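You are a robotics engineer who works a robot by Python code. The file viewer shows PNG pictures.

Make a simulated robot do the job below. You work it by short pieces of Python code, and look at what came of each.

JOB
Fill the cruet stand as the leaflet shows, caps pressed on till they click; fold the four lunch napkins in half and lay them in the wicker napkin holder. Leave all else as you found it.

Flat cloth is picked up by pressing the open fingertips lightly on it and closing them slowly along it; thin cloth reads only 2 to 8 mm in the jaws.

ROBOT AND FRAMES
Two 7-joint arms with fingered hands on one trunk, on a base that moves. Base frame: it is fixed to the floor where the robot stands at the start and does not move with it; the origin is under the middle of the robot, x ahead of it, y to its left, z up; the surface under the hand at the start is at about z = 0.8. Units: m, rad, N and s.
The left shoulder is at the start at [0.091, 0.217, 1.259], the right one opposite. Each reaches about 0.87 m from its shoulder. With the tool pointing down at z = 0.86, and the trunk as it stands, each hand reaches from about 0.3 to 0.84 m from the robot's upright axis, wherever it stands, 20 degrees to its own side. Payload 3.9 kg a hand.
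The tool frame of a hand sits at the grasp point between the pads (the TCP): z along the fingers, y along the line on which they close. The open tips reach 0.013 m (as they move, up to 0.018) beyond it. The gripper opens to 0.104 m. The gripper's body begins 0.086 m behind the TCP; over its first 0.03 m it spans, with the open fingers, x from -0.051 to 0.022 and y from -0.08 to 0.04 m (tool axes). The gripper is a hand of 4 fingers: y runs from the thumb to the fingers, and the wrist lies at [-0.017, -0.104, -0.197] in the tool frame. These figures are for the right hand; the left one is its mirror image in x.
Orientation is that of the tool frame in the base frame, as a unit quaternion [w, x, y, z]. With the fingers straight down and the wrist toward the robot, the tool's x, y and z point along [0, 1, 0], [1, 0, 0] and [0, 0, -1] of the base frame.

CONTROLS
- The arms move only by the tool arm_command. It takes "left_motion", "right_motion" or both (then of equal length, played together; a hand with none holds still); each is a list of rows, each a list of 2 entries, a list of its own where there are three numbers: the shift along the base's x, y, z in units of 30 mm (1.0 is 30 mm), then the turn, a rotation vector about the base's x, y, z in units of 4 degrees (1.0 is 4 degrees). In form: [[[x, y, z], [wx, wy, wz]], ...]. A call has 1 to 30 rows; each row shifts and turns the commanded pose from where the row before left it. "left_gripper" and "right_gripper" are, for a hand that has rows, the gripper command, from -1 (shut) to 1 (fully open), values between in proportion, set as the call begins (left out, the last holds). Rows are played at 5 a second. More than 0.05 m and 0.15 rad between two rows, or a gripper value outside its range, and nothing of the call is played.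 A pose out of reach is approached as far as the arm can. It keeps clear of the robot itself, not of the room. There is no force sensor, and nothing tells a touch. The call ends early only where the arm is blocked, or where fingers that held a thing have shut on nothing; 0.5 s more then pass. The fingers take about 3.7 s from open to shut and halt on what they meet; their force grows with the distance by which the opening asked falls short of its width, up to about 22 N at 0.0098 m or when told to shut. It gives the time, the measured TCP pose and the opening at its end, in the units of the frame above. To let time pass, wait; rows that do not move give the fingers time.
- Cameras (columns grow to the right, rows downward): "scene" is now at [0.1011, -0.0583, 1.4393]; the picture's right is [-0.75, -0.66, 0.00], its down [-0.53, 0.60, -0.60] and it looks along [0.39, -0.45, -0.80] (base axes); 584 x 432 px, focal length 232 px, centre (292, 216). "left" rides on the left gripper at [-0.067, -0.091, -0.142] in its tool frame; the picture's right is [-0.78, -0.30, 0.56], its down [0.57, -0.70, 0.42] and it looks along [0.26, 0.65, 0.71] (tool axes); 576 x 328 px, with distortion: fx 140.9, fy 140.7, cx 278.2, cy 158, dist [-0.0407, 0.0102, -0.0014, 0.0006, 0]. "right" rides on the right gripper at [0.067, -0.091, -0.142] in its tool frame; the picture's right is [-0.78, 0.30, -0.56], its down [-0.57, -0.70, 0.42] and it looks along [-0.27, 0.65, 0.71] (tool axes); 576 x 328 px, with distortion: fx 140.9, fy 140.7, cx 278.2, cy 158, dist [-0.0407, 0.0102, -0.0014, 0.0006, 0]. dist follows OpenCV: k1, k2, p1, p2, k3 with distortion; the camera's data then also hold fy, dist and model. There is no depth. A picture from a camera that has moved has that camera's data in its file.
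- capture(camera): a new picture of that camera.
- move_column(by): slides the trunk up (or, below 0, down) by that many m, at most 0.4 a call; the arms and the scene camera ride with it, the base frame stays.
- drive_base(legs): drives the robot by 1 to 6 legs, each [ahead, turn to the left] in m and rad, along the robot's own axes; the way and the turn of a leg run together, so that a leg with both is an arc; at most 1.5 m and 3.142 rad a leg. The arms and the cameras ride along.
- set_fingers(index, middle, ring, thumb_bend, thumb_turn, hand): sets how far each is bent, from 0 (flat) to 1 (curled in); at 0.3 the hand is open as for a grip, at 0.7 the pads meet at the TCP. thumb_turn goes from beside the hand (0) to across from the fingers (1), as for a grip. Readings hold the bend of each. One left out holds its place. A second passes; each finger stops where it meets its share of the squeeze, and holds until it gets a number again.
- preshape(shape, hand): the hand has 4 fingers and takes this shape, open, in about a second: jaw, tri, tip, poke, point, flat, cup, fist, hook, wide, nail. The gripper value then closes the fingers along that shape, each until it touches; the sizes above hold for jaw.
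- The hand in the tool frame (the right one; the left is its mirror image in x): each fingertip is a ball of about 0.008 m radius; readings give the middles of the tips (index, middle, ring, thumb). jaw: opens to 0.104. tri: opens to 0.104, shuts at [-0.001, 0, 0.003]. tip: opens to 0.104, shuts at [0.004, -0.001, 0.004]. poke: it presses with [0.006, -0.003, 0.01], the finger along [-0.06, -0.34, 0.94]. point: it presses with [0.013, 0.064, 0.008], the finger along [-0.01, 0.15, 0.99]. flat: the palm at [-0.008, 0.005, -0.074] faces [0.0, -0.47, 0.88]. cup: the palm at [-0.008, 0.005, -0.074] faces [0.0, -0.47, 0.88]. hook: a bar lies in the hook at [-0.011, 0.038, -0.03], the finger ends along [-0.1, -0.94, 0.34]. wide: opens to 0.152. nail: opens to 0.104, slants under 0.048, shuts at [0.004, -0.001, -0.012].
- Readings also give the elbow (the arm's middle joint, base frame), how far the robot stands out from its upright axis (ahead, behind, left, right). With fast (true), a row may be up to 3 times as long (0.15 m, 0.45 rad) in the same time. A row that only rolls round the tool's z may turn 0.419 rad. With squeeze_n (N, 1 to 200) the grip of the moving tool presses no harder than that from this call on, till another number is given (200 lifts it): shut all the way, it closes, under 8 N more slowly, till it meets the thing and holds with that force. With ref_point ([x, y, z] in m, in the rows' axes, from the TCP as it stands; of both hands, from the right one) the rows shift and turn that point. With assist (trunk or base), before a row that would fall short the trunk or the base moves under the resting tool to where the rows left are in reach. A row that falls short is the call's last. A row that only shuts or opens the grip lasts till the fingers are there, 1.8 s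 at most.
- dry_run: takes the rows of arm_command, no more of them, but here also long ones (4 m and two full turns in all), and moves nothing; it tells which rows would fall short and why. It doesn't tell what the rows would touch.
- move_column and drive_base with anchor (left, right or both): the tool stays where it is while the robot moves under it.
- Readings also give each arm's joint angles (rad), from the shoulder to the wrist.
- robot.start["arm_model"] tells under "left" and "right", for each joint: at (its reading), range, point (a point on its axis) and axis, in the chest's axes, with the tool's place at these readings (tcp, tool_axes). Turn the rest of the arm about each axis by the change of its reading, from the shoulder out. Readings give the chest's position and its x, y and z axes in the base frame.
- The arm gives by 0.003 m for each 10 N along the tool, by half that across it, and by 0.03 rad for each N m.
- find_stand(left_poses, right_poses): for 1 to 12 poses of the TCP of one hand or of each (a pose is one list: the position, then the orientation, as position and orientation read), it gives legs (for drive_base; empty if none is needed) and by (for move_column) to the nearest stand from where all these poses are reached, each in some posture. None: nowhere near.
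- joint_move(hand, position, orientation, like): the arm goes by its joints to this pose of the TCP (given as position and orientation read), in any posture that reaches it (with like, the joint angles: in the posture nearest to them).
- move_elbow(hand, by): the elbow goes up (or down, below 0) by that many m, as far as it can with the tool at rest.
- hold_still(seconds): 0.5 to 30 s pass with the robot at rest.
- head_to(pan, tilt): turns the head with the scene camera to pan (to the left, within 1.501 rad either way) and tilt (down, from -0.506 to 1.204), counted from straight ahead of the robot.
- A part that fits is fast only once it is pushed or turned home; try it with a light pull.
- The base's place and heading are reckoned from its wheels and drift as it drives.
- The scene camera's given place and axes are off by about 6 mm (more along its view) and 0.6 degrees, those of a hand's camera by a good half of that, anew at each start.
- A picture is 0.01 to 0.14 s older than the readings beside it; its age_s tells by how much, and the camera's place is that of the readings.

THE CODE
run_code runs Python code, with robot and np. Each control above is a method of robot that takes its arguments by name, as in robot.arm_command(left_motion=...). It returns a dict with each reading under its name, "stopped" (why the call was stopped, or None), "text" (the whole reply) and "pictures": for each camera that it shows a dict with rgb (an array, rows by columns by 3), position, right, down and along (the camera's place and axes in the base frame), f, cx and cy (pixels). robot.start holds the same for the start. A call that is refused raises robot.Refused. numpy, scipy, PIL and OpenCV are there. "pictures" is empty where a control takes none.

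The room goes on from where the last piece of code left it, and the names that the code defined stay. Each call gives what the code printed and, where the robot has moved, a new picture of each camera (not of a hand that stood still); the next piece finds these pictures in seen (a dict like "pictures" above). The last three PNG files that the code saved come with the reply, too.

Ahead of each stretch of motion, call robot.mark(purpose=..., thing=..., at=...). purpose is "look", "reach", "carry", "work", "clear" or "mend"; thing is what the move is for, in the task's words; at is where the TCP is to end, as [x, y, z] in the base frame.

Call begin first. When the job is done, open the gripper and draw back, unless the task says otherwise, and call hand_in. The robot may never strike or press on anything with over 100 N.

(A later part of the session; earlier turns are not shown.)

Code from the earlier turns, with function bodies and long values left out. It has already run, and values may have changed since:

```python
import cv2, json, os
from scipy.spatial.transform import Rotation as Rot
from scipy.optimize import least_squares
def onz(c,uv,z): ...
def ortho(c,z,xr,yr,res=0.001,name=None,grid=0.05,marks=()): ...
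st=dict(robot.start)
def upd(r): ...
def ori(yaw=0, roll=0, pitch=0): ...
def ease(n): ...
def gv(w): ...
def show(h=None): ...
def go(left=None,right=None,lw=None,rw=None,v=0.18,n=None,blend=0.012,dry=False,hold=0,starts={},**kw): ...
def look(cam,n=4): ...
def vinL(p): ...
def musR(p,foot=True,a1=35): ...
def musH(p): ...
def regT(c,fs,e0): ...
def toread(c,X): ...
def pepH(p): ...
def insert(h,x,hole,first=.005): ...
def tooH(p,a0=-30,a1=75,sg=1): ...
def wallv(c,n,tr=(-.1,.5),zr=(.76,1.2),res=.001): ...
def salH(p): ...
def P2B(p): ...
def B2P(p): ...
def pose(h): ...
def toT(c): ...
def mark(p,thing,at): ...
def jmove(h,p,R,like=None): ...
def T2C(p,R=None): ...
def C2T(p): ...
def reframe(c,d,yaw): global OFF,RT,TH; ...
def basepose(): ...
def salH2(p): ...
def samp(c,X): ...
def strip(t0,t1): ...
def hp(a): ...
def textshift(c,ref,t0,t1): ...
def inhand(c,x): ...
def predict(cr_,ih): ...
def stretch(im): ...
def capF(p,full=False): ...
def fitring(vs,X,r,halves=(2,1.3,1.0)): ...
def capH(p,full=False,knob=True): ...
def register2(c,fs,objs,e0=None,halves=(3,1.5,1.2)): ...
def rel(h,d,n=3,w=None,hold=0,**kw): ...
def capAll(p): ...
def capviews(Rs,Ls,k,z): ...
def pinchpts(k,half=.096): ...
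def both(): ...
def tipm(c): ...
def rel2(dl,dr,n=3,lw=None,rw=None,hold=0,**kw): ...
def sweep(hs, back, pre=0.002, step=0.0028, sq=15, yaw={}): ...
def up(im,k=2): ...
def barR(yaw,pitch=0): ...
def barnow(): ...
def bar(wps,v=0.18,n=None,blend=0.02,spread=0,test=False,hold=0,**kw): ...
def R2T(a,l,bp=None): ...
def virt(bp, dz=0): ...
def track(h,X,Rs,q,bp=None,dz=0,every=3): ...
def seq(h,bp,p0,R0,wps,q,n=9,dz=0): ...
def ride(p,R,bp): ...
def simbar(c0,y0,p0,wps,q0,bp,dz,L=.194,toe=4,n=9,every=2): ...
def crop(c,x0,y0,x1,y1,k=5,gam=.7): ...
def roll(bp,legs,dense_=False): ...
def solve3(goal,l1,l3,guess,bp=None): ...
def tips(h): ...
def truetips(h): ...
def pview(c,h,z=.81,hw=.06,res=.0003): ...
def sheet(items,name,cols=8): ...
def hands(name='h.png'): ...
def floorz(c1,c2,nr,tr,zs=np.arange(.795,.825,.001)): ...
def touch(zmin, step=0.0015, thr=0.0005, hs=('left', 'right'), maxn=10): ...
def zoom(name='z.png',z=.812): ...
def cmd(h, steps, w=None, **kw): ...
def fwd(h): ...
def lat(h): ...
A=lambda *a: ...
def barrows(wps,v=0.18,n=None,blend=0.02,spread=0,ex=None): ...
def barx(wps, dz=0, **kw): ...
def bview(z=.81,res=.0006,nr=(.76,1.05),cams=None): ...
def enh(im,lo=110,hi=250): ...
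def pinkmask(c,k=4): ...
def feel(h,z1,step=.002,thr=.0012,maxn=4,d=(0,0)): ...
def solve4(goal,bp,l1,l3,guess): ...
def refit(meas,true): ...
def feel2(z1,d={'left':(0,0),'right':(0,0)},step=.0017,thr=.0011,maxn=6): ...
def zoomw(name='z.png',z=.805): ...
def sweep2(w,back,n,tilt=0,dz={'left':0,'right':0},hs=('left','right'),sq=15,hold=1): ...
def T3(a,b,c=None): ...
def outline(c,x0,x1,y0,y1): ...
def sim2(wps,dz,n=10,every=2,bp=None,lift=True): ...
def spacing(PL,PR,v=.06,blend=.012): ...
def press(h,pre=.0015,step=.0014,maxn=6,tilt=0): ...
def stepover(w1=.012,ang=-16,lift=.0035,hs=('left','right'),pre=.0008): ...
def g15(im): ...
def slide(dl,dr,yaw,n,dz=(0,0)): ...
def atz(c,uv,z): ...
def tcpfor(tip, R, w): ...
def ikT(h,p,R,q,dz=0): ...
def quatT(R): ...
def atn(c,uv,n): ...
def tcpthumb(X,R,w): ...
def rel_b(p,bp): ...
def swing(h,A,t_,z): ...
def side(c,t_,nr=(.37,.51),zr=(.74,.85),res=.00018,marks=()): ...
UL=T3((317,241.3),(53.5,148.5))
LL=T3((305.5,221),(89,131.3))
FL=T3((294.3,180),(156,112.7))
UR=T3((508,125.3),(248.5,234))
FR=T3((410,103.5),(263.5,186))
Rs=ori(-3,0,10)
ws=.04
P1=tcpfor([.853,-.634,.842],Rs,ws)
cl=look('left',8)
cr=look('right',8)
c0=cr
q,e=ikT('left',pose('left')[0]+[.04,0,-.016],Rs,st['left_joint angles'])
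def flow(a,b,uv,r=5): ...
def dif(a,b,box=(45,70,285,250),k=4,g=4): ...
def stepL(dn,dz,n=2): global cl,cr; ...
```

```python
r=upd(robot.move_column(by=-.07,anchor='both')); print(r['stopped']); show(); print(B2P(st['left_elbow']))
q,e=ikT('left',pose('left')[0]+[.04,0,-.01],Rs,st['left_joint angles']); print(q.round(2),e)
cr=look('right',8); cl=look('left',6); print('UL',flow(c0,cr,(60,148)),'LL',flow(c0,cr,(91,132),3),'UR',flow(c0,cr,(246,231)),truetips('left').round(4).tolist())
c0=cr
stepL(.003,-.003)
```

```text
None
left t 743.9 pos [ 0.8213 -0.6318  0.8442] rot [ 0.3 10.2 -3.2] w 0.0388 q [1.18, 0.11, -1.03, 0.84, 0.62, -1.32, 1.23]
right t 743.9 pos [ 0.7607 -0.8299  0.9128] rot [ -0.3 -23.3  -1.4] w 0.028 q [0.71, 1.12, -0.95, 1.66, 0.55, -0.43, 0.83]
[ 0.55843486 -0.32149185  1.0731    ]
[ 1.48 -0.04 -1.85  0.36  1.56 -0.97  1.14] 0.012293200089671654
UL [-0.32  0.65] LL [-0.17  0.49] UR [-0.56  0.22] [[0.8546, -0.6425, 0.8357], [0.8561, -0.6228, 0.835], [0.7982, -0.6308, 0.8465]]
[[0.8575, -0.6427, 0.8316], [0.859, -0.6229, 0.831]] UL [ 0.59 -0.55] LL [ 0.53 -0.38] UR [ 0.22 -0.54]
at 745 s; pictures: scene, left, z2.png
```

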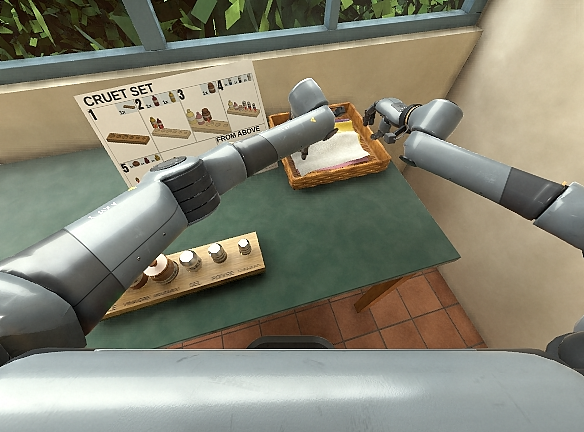

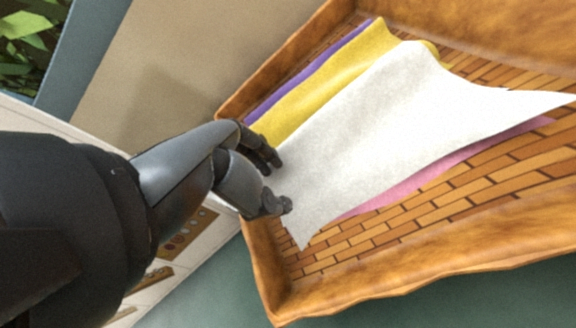

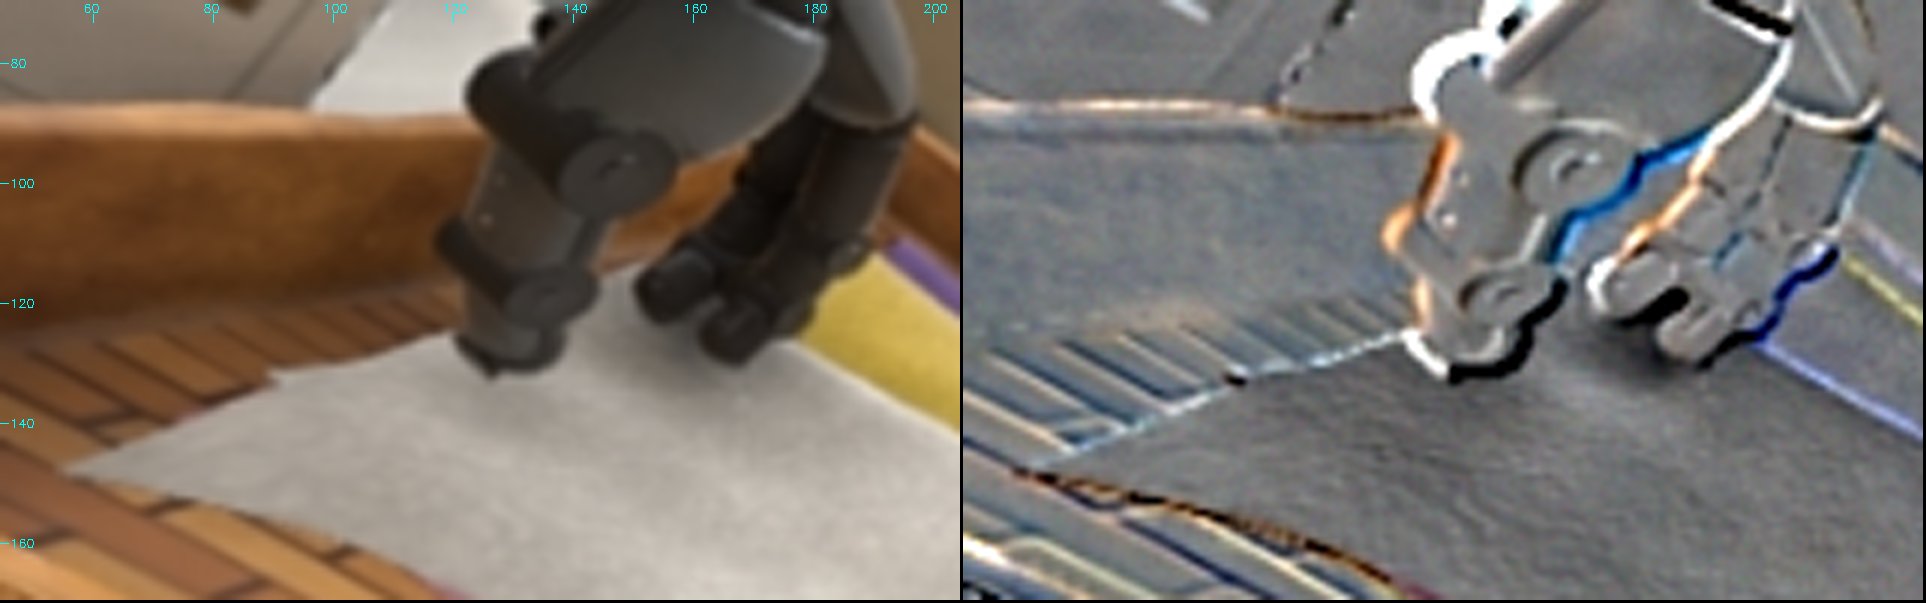

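```python
def stepL(dn,dz,n=2,dp=0):
    global cl,cr
    prev=cr
    p,R=pose('left'); tip=tips('left')[:2].mean(0); Rd=Rot.from_rotvec(np.radians(dp)*lat('left')).as_matrix(); comp=(tip-p)-Rd@(tip-p)
    u=np.diff(ease(n)) if n>1 else [1.]
    upd(robot.arm_command(**cmd('left',[((np.array([dn,0,dz])+comp)*k,lat('left')*dp*k) for k in u])))
    cr=look('right',8); cl=look('left',6)
    ref=(flow(c0,cr,(75,127))+flow(c0,cr,(98,164)))/2
    print(truetips('left').round(4).tolist(),'ref',ref,'UL',flow(c0,cr,(60,148))-ref,'LL',flow(c0,cr,(91,132),3)-ref,'UR',flow(c0,cr,(246,231))-flow(c0,cr,(246,245)))
    sheet([crop(cr,45,70,205,170,6,1),dif(prev,cr,(45,70,205,170),6)],'z2.png',2)
stepL(.004,-.002,dp=-1)
```

```text
[[0.8615, -0.6438, 0.8299], [0.863, -0.624, 0.8292], [0.8049, -0.632, 0.8398]] ref [ 0.09 -0.66] UL [0.44 0.12] LL [0.47 0.34] UR [-0.01 -0.06]
at 745 s; pictures: scene, left, z2.png
```

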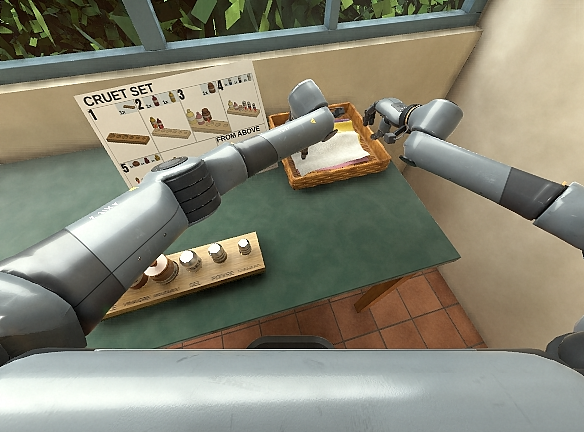

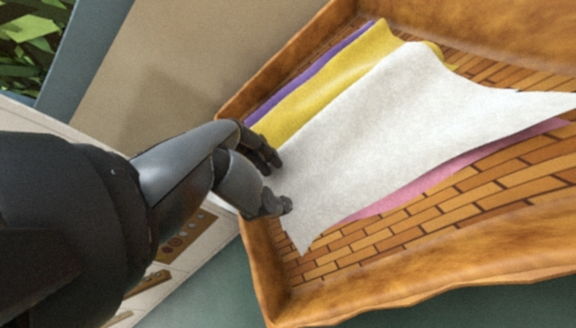

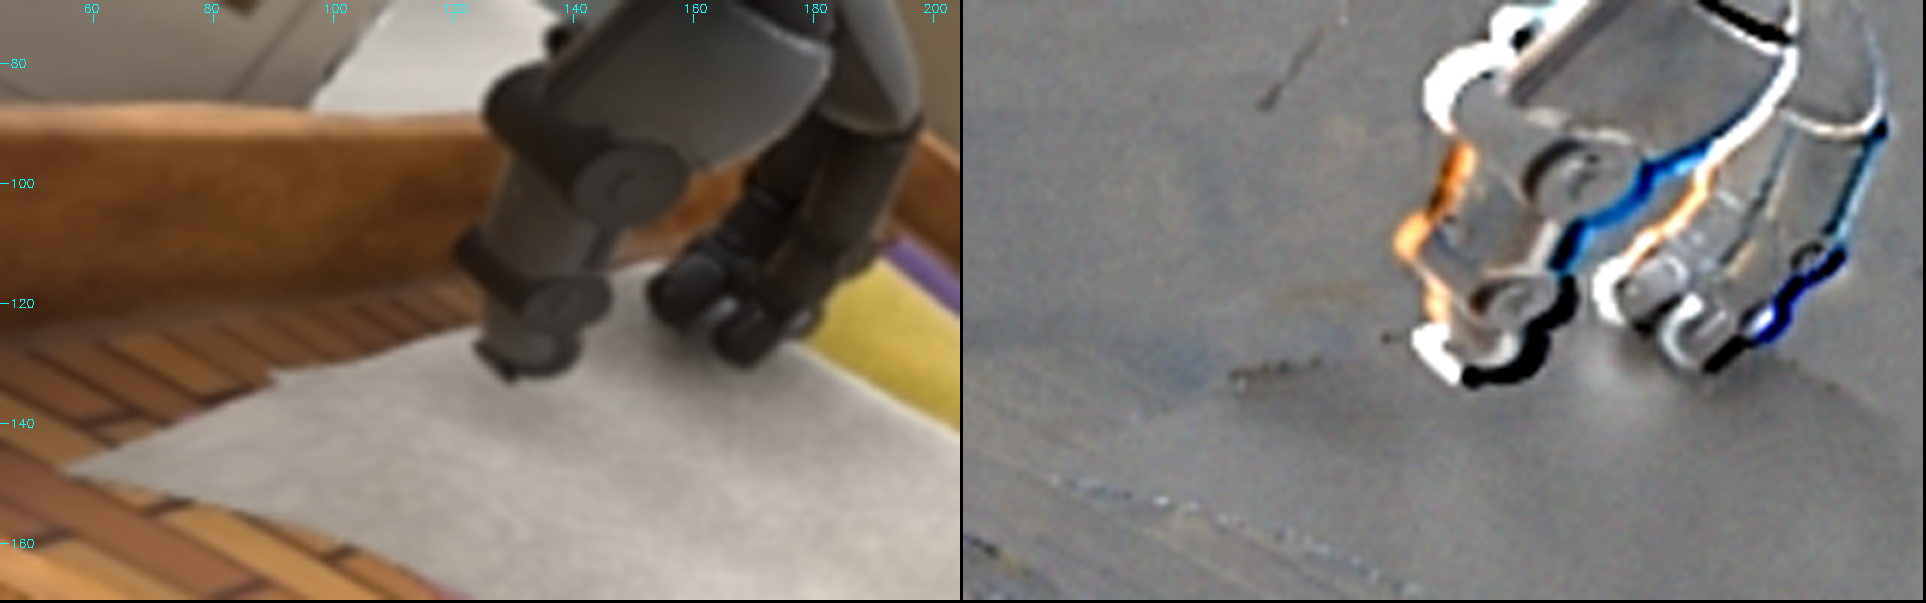

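```python
c0=cr
stepL(.002,-.0025,dp=-.5)
```

```text
[[0.8635, -0.6432, 0.8272], [0.865, -0.6234, 0.8264], [0.8068, -0.6313, 0.8366]] ref [ 0.01 -0.07] UL [0.08 0.04] LL [0.04 0.04] UR [-0.01 -0.08]
at 746 s; pictures: scene, z2.png
```

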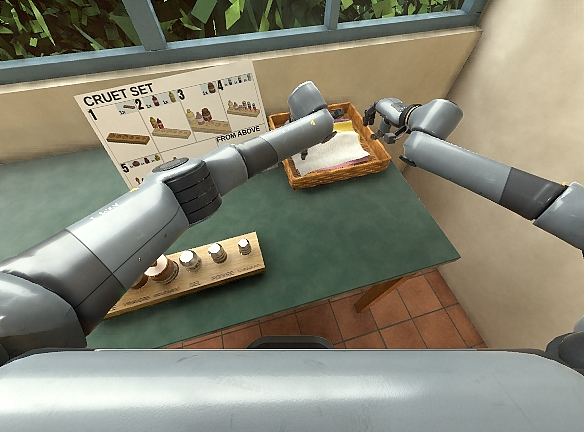

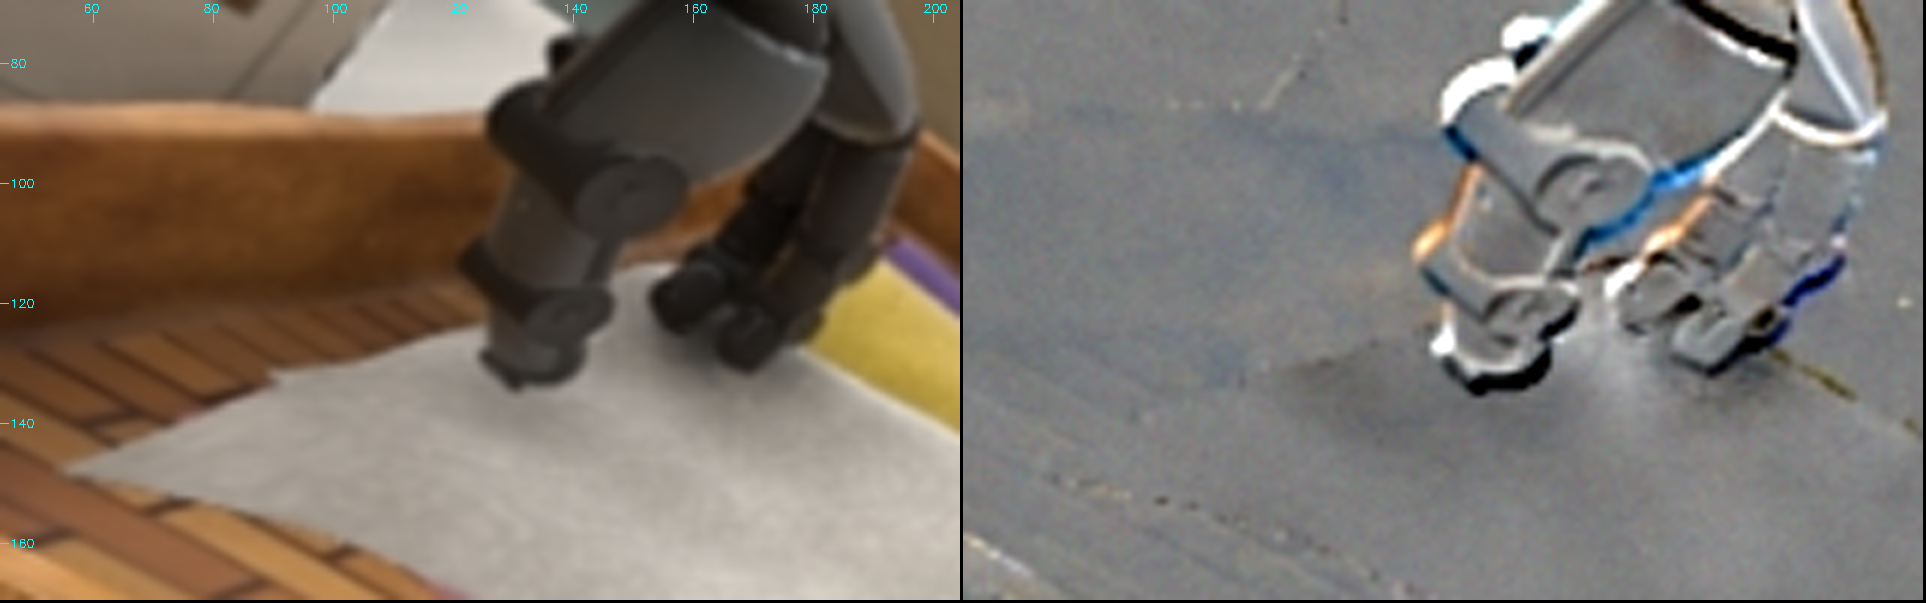

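```python
stepL(.006,-.0005,dp=-1,n=3)
```

```text
[[0.8702, -0.6432, 0.8272], [0.8718, -0.6235, 0.8266], [0.8134, -0.6315, 0.8356]] ref [-0.085 -0.09 ] UL [-0.365 -0.56 ] LL [0.325 0.1  ] UR [ 0.03 -0.19]
at 747 s; pictures: scene, left, z2.png
```

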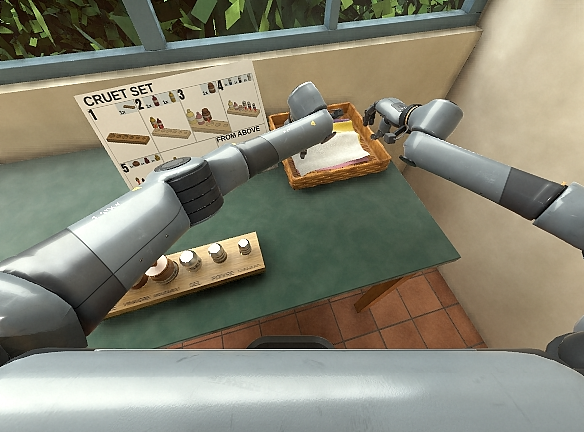

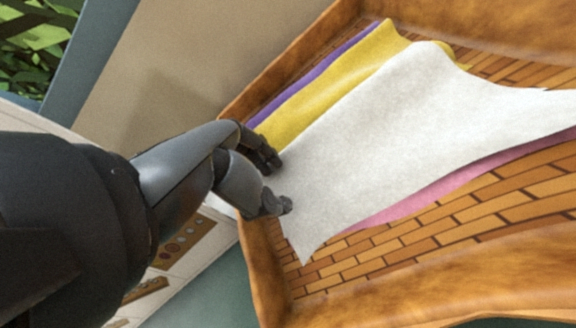

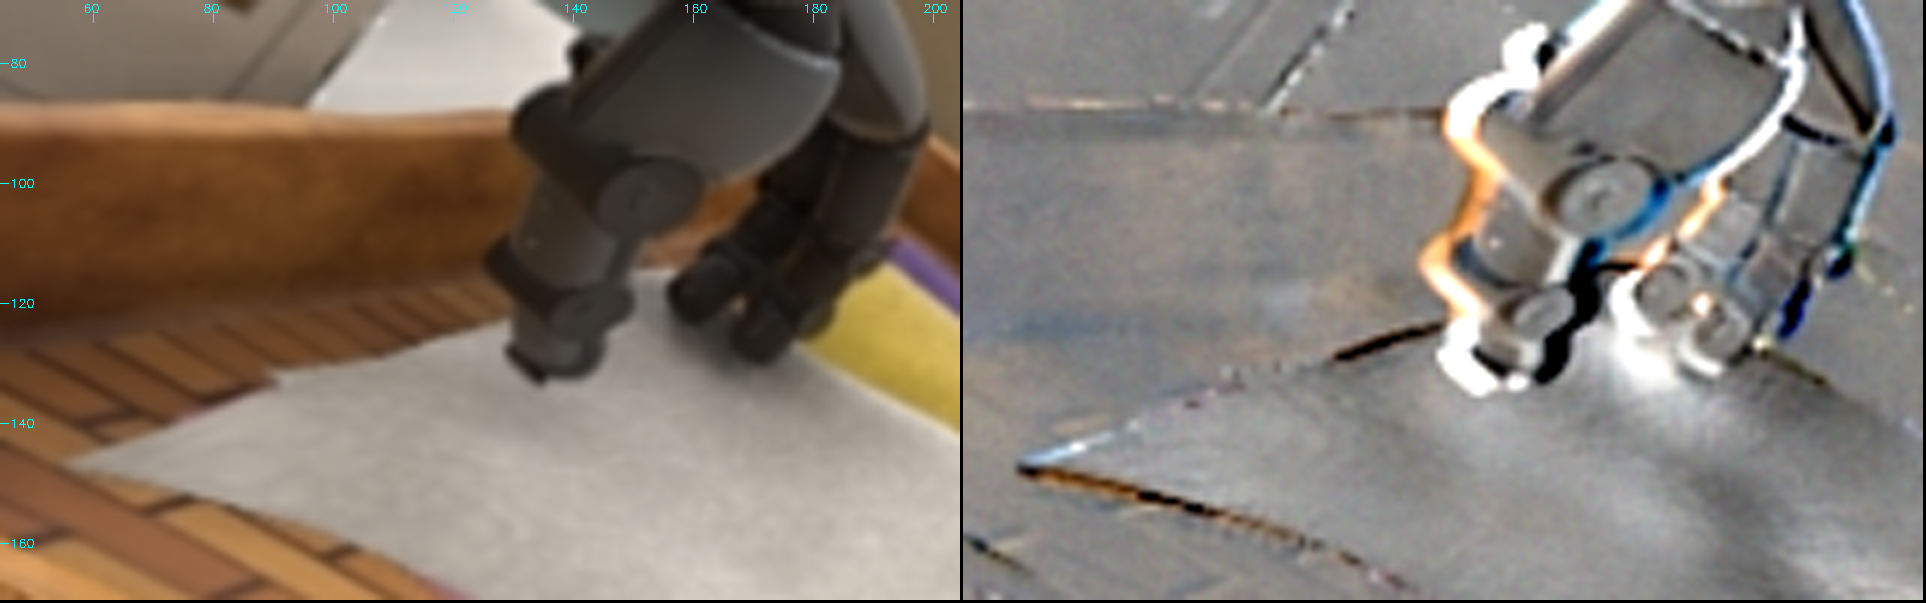

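```python
stepL(.008,-.0003,dp=-1,n=3)
sheet([ortho(c,.812,(.72,.94),(-.88,-.57),.0005,grid=.02) for c in (cl,cr)],'o.png',2)
```

```text
[[0.8775, -0.6436, 0.8272], [0.879, -0.6238, 0.8264], [0.8205, -0.6317, 0.8345]] ref [-0.25 -0.13] UL [0.61 0.81] LL [-0.22  0.15] UR [-1.53 -1.19]
at 748 s; pictures: scene, left, z2.png, o.png
```

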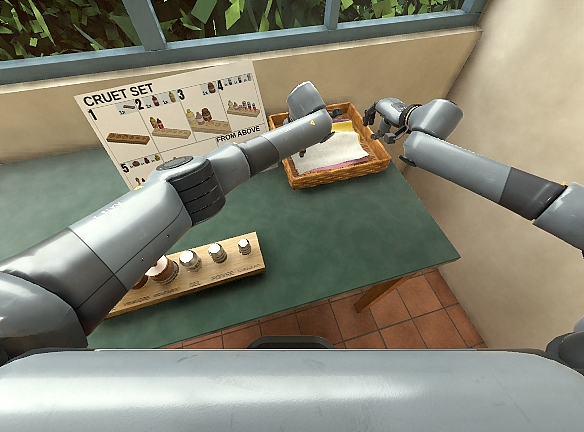

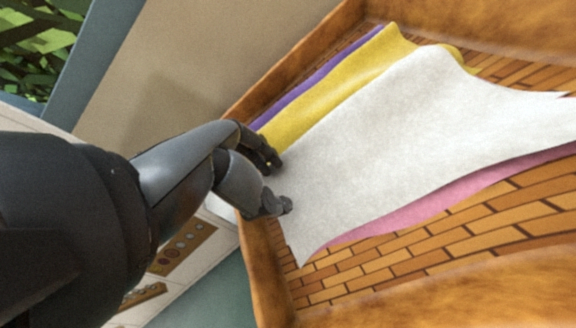

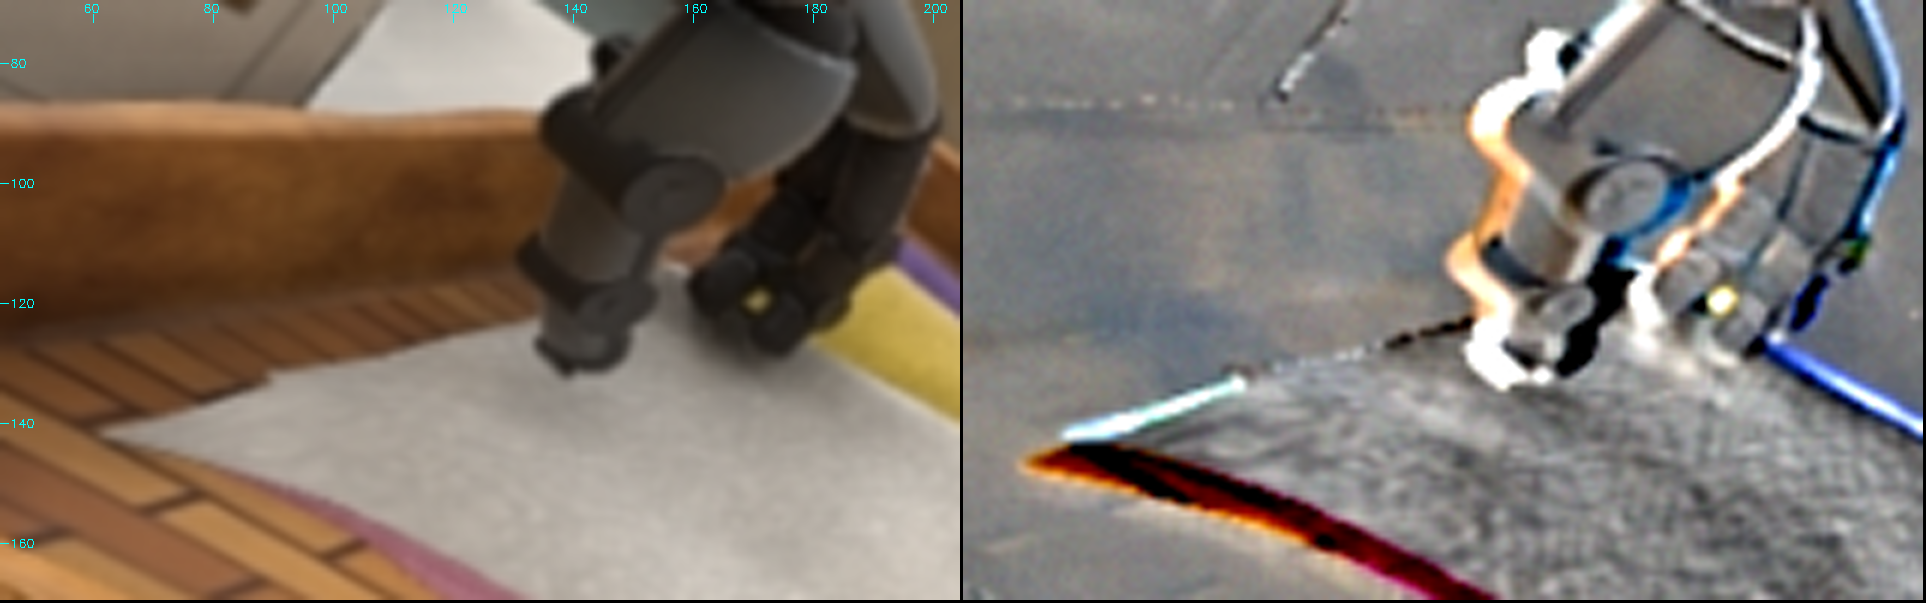

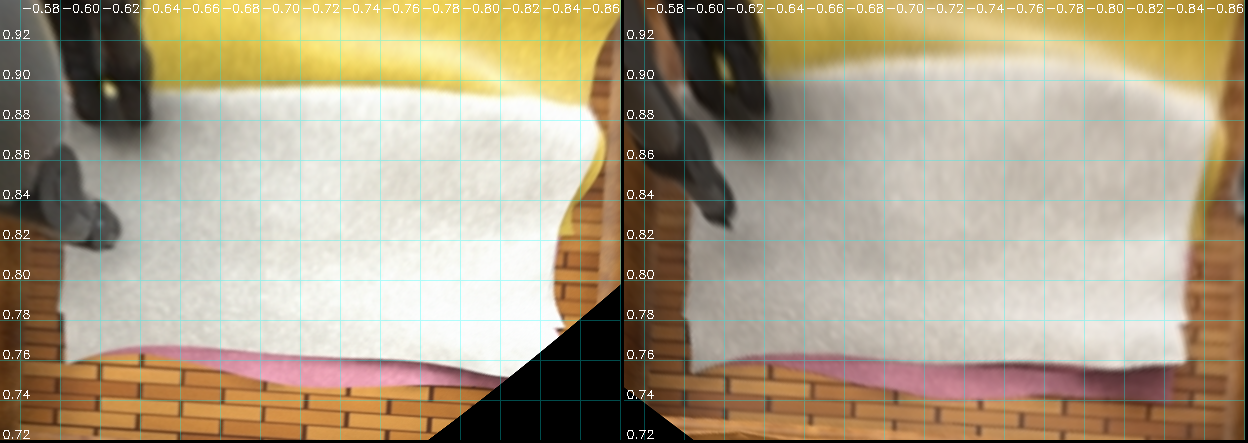

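```python
c0=cr
stepL(.014,0,n=5)
sheet([ortho(c,.812,(.72,.94),(-.88,-.57),.0005,grid=.02) for c in (cl,cr)],'o.png',2)
```

```text
[[0.8918, -0.643, 0.8268], [0.8933, -0.6233, 0.8261], [0.8348, -0.6312, 0.8342]] ref [-0.785 -0.505] UL [1.275 0.485] LL [ 1.765 -2.025] UR [-4.18 -1.08]
at 749 s; pictures: scene, left, z2.png, o.png
```

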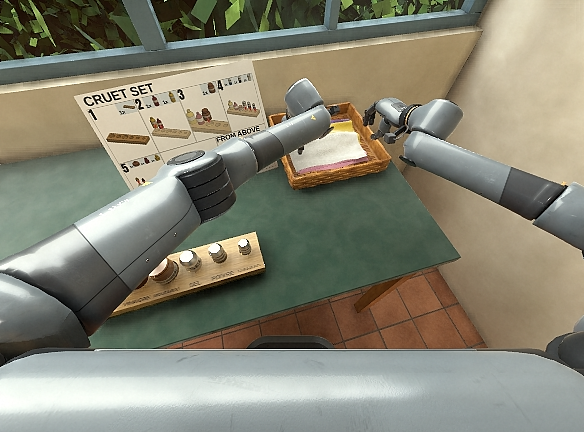

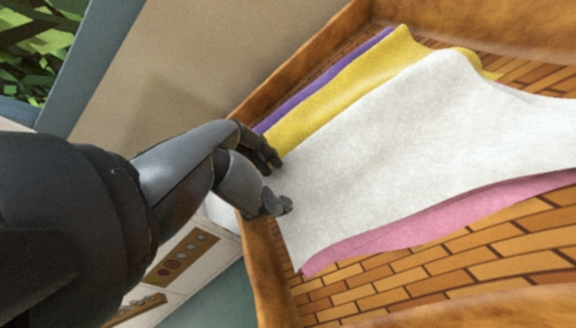

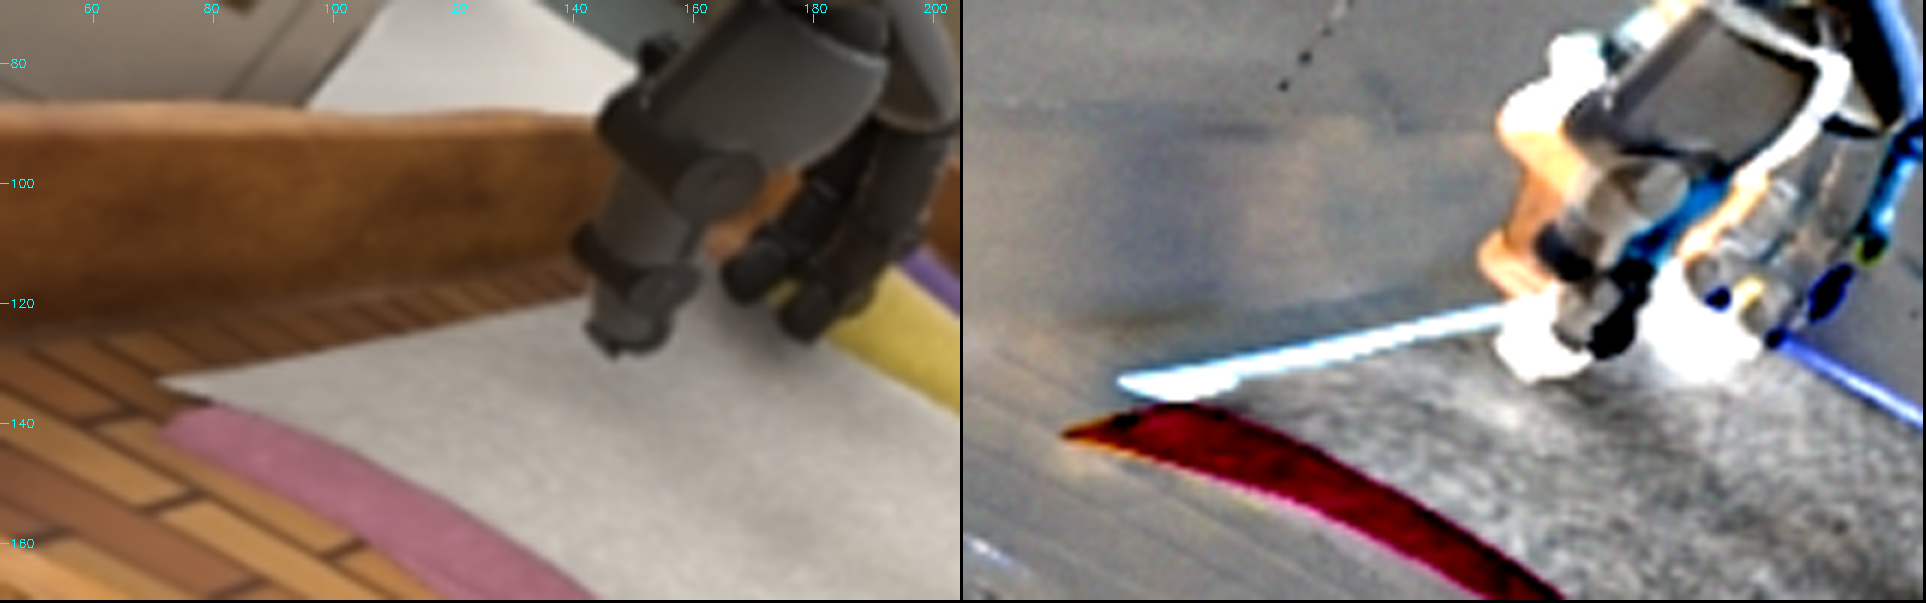

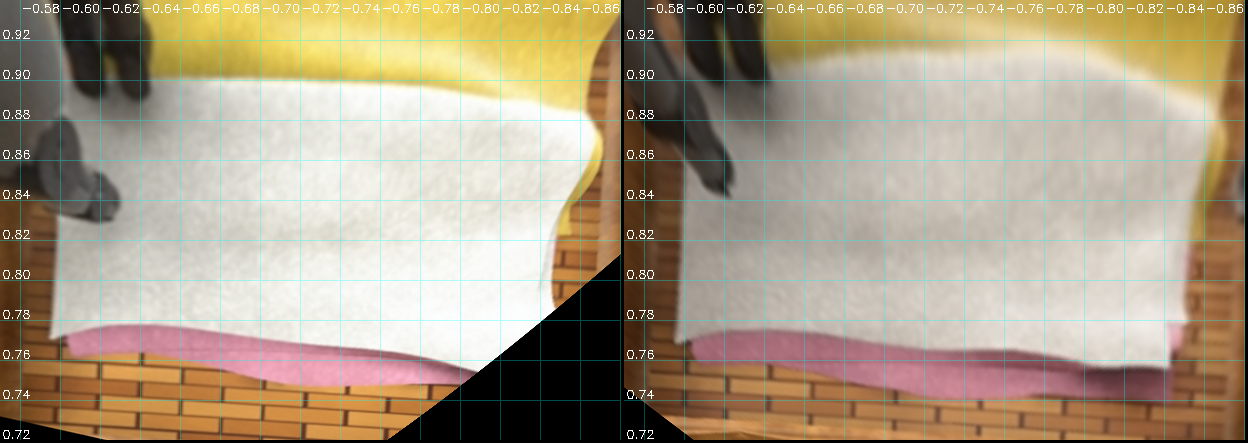

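```python
mark('clear','white napkin',pose('left')[0]+[0,0,.03])
rel('left',[0,0,.03],n=4,hold=1); show('left')
cs=look('scene'); cl=look('left',8); cr=look('right',8); hands('h.png')
sheet([ortho(c,.812,(.72,1.0),(-.88,-.57),.0005,grid=.02) for c in (cl,cr)],'o.png',2)
sheet([crop(cr,45,100,185,170,7,1),crop(cr,205,175,280,255,7,1)],'z2.png',2)
```

```text
left t 750.5 pos [ 0.8587 -0.6325  0.864 ] rot [-0.1  6.8 -3.2] w 0.0392 q [1.26, 0.07, -1.03, 0.66, 0.63, -1.22, 1.17]
at 751 s; pictures: scene, left, h.png, o.png, z2.png
```

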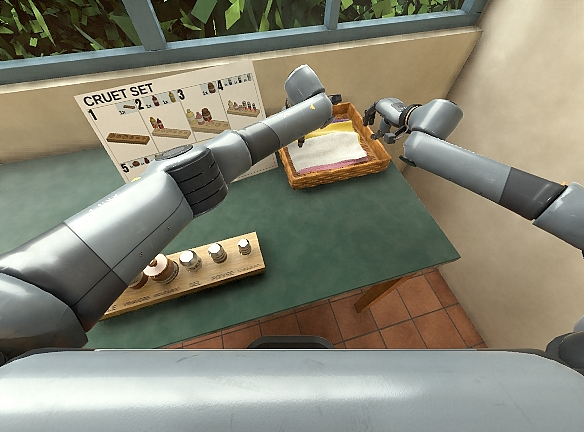

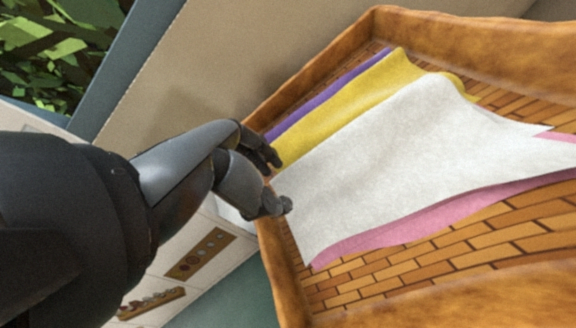

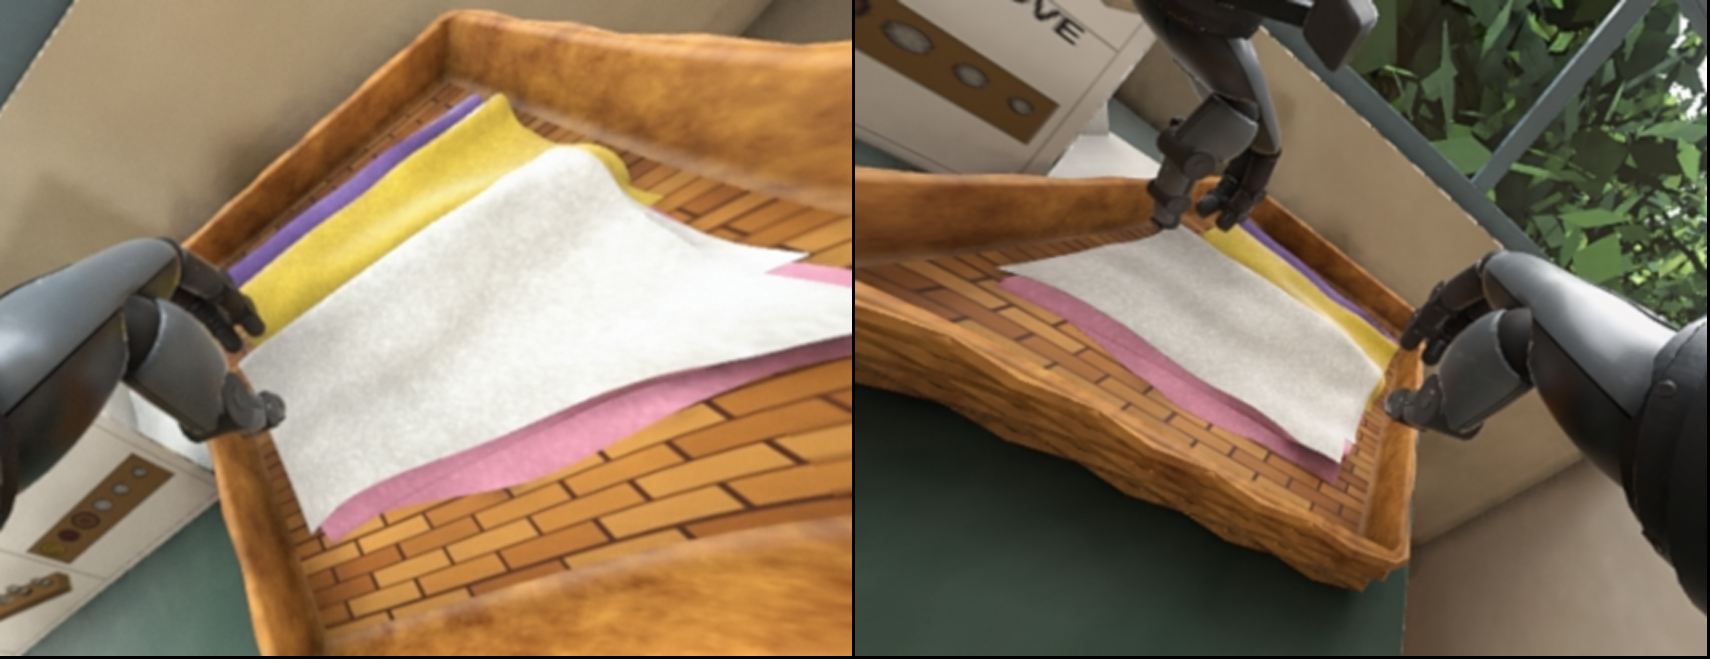

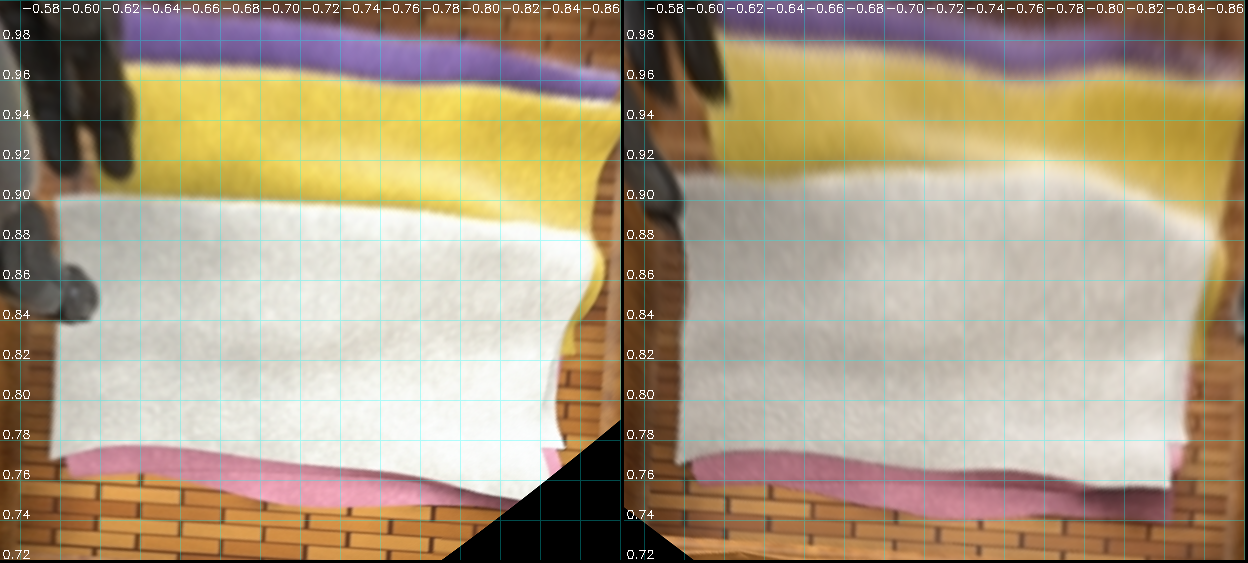

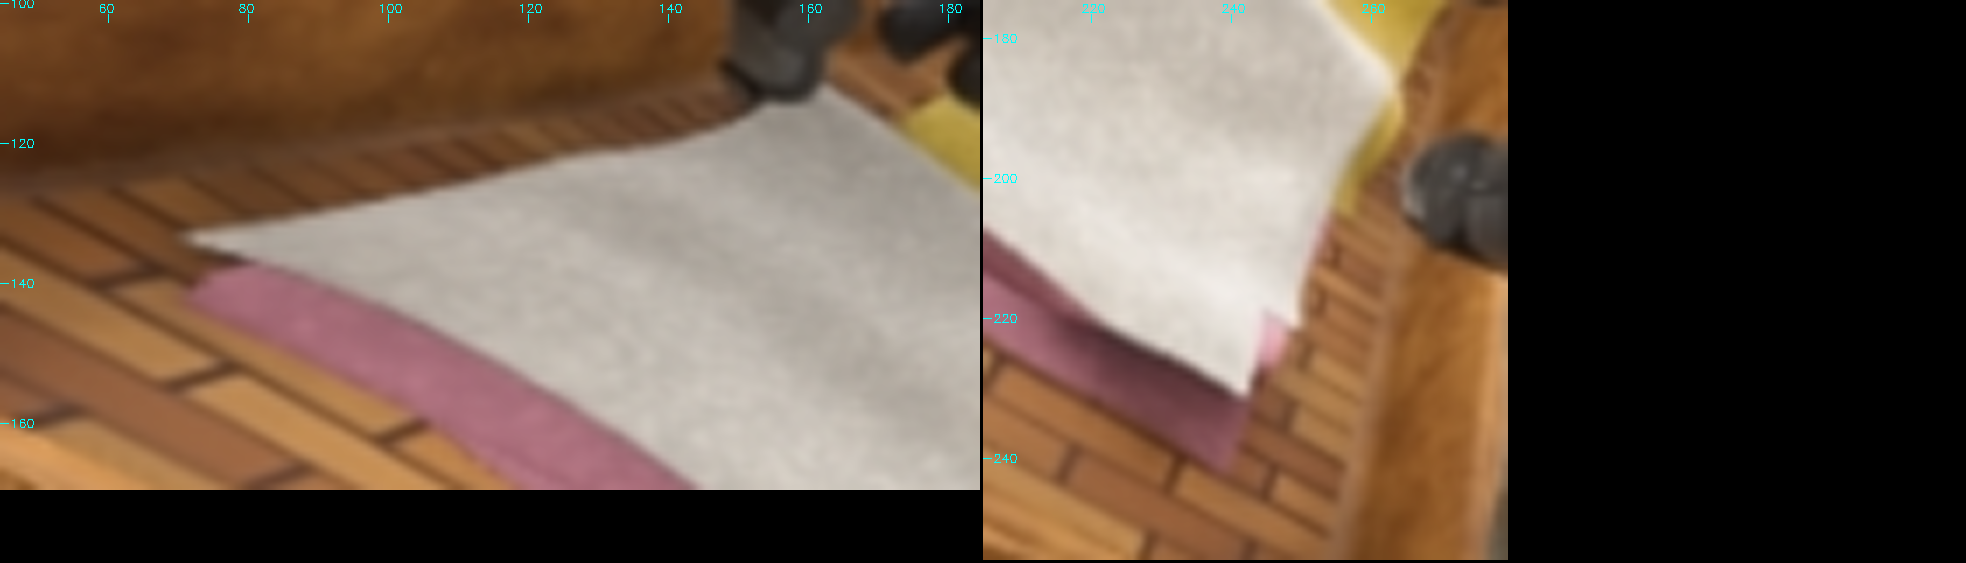

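```python
mark('mend','yellow napkin',[.89,-.64,.85])
r=upd(robot.drive_base(legs=[[.075,0]],anchor='left')); print(r['stopped'],basepose()); show(); print(B2P(st['left_elbow']),B2P(st['right_elbow']))
cs=look('scene'); cl=look('left',8); cr=look('right',8); hands('h.png')
sheet([ortho(c,.822,(.72,1.02),(-.90,-.57),.00055,grid=.02) for c in (cs,cl,cr)],'o.png',3)
```

```text
None [ 0.23492175 -0.38982982 -0.34345477]
left t 753.0 pos [ 0.8569 -0.6337  0.8628] rot [ 0.   6.6 -3.3] w 0.0392 q [1.03, 0.27, -1.01, 1.26, 0.49, -1.48, 1.35]
right t 753.0 pos [ 0.8299 -0.8565  0.9118] rot [ -0.3 -23.3  -1.6] w 0.028 q [0.71, 1.13, -0.95, 1.67, 0.56, -0.44, 0.83]
[ 0.63952265 -0.28998977  1.043     ] [ 0.30790979 -0.89488474  1.09      ]
at 753 s; pictures: scene, right, h.png, o.png
```

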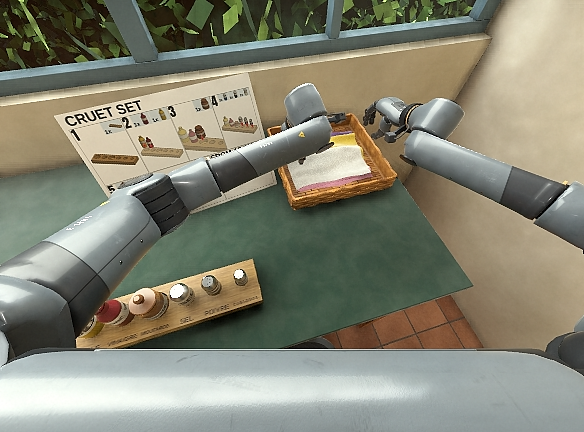

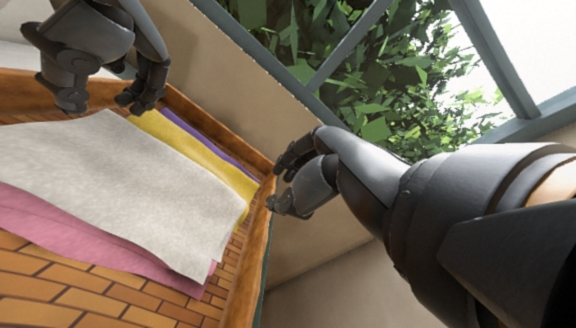

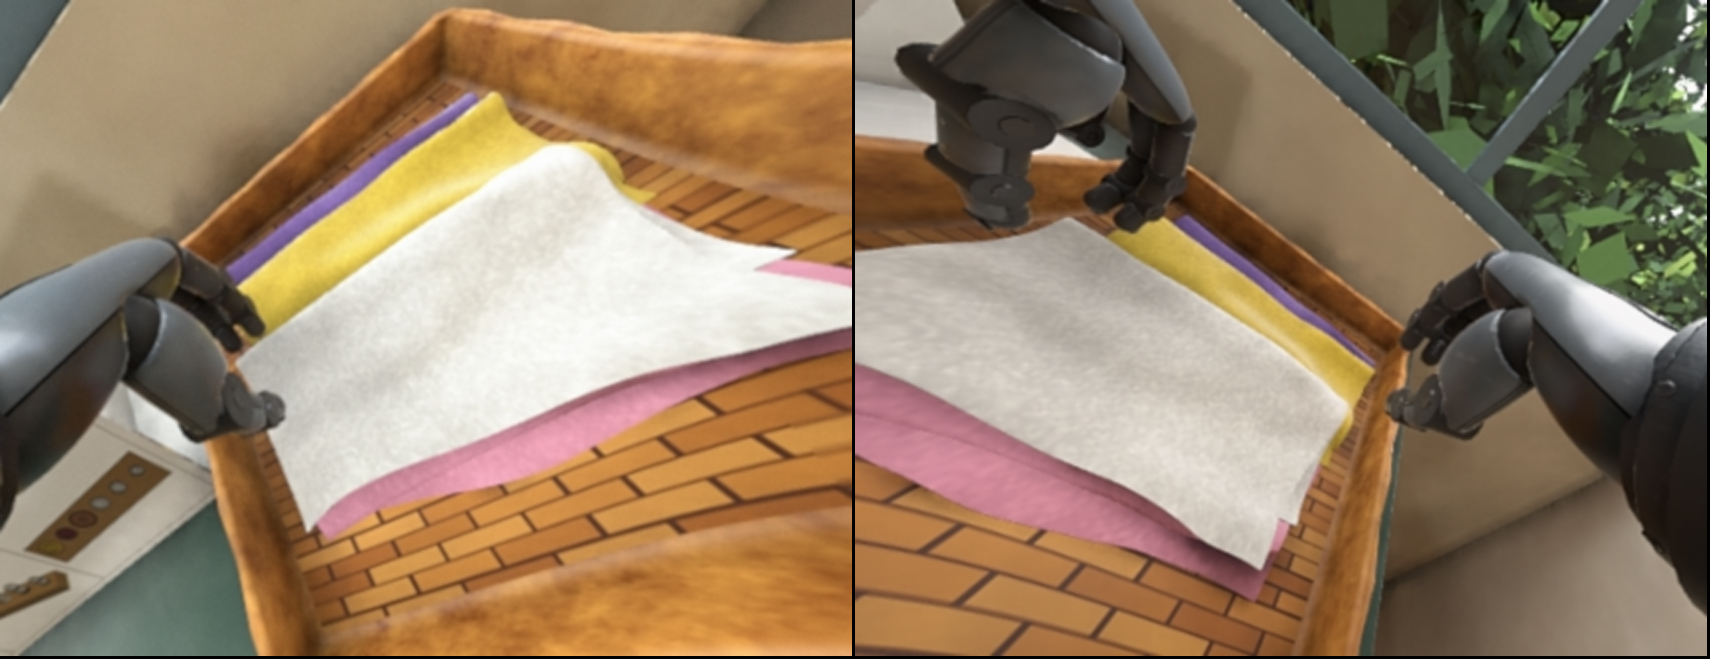

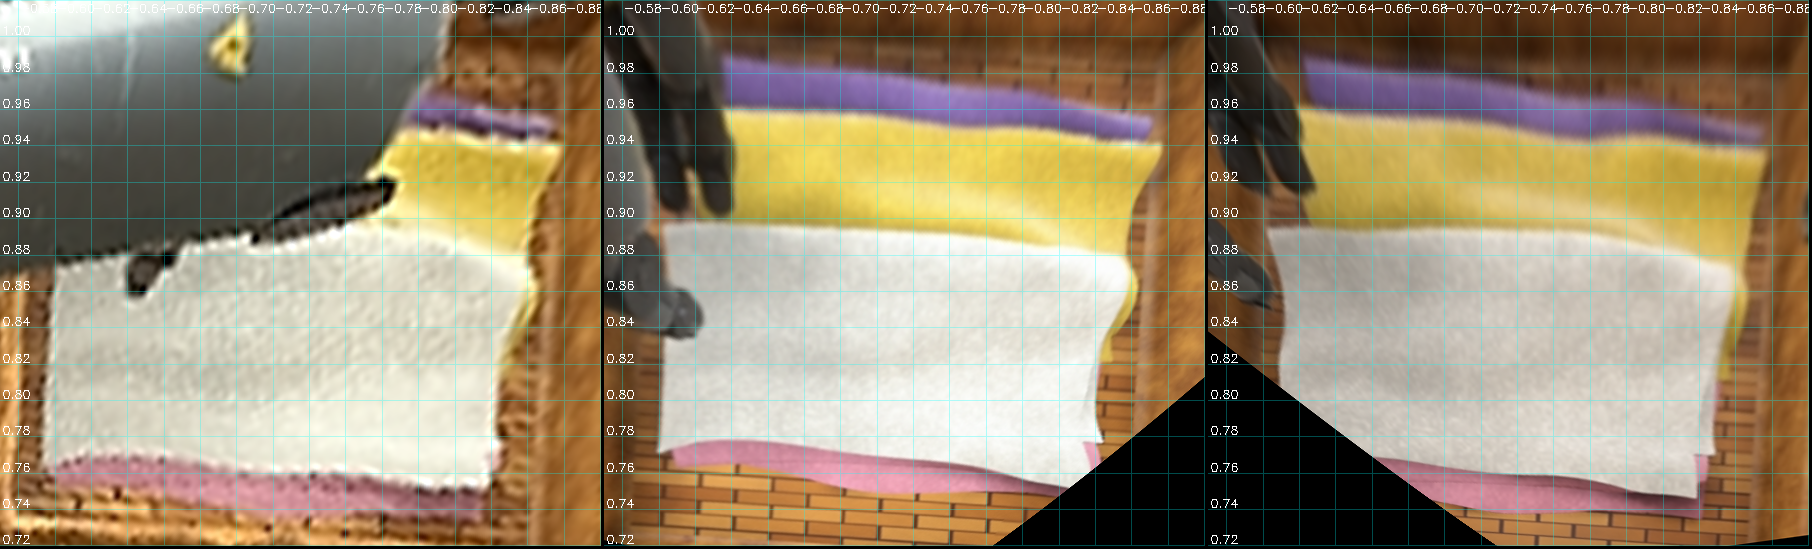

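```python
Rs=ori(-3,0,10)
P1=tcpfor([.922,-.645,.840],Rs,ws); print(P1)
q,e=ikT('left',P1+[.03,0,-.012],Rs,st['left_joint angles']); print(q.round(2),e)
mark('mend','yellow napkin',P1+[.02,0,-.01])
c0=cr
go(left=[(P1+[-.006,0,.012],Rs),(P1,Rs)],v=.06,blend=.006,hold=1)
cr=look('right',8); cl=look('left',6); print(truetips('left').round(4).tolist())
BOX=(90,60,250,160)
sheet([crop(cr,*BOX,6,1),dif(c0,cr,BOX,6)],'z2.png',2)
sheet([ortho(c,.825,(.84,1.02),(-.80,-.57),.0003,grid=.02,marks=truetips('left')) for c in (cl,cr)],'o.png',2); c0=cr
```

```text
[ 0.88865814 -0.64325263  0.84871456]
[ 1.21  0.1  -1.03  0.71  0.66 -1.24  1.17] 2.470240669896598e-12
left t 754.4 pos [ 0.8887 -0.6435  0.8488] rot [ 0.1 10.  -2.9] w 0.0392 q [1.13, 0.18, -1.0, 0.97, 0.58, -1.37, 1.25]
[[0.9221, -0.6541, 0.8404], [0.9235, -0.6344, 0.8397], [0.8656, -0.6426, 0.8509]]
at 754 s; pictures: scene, left, z2.png, o.png
```

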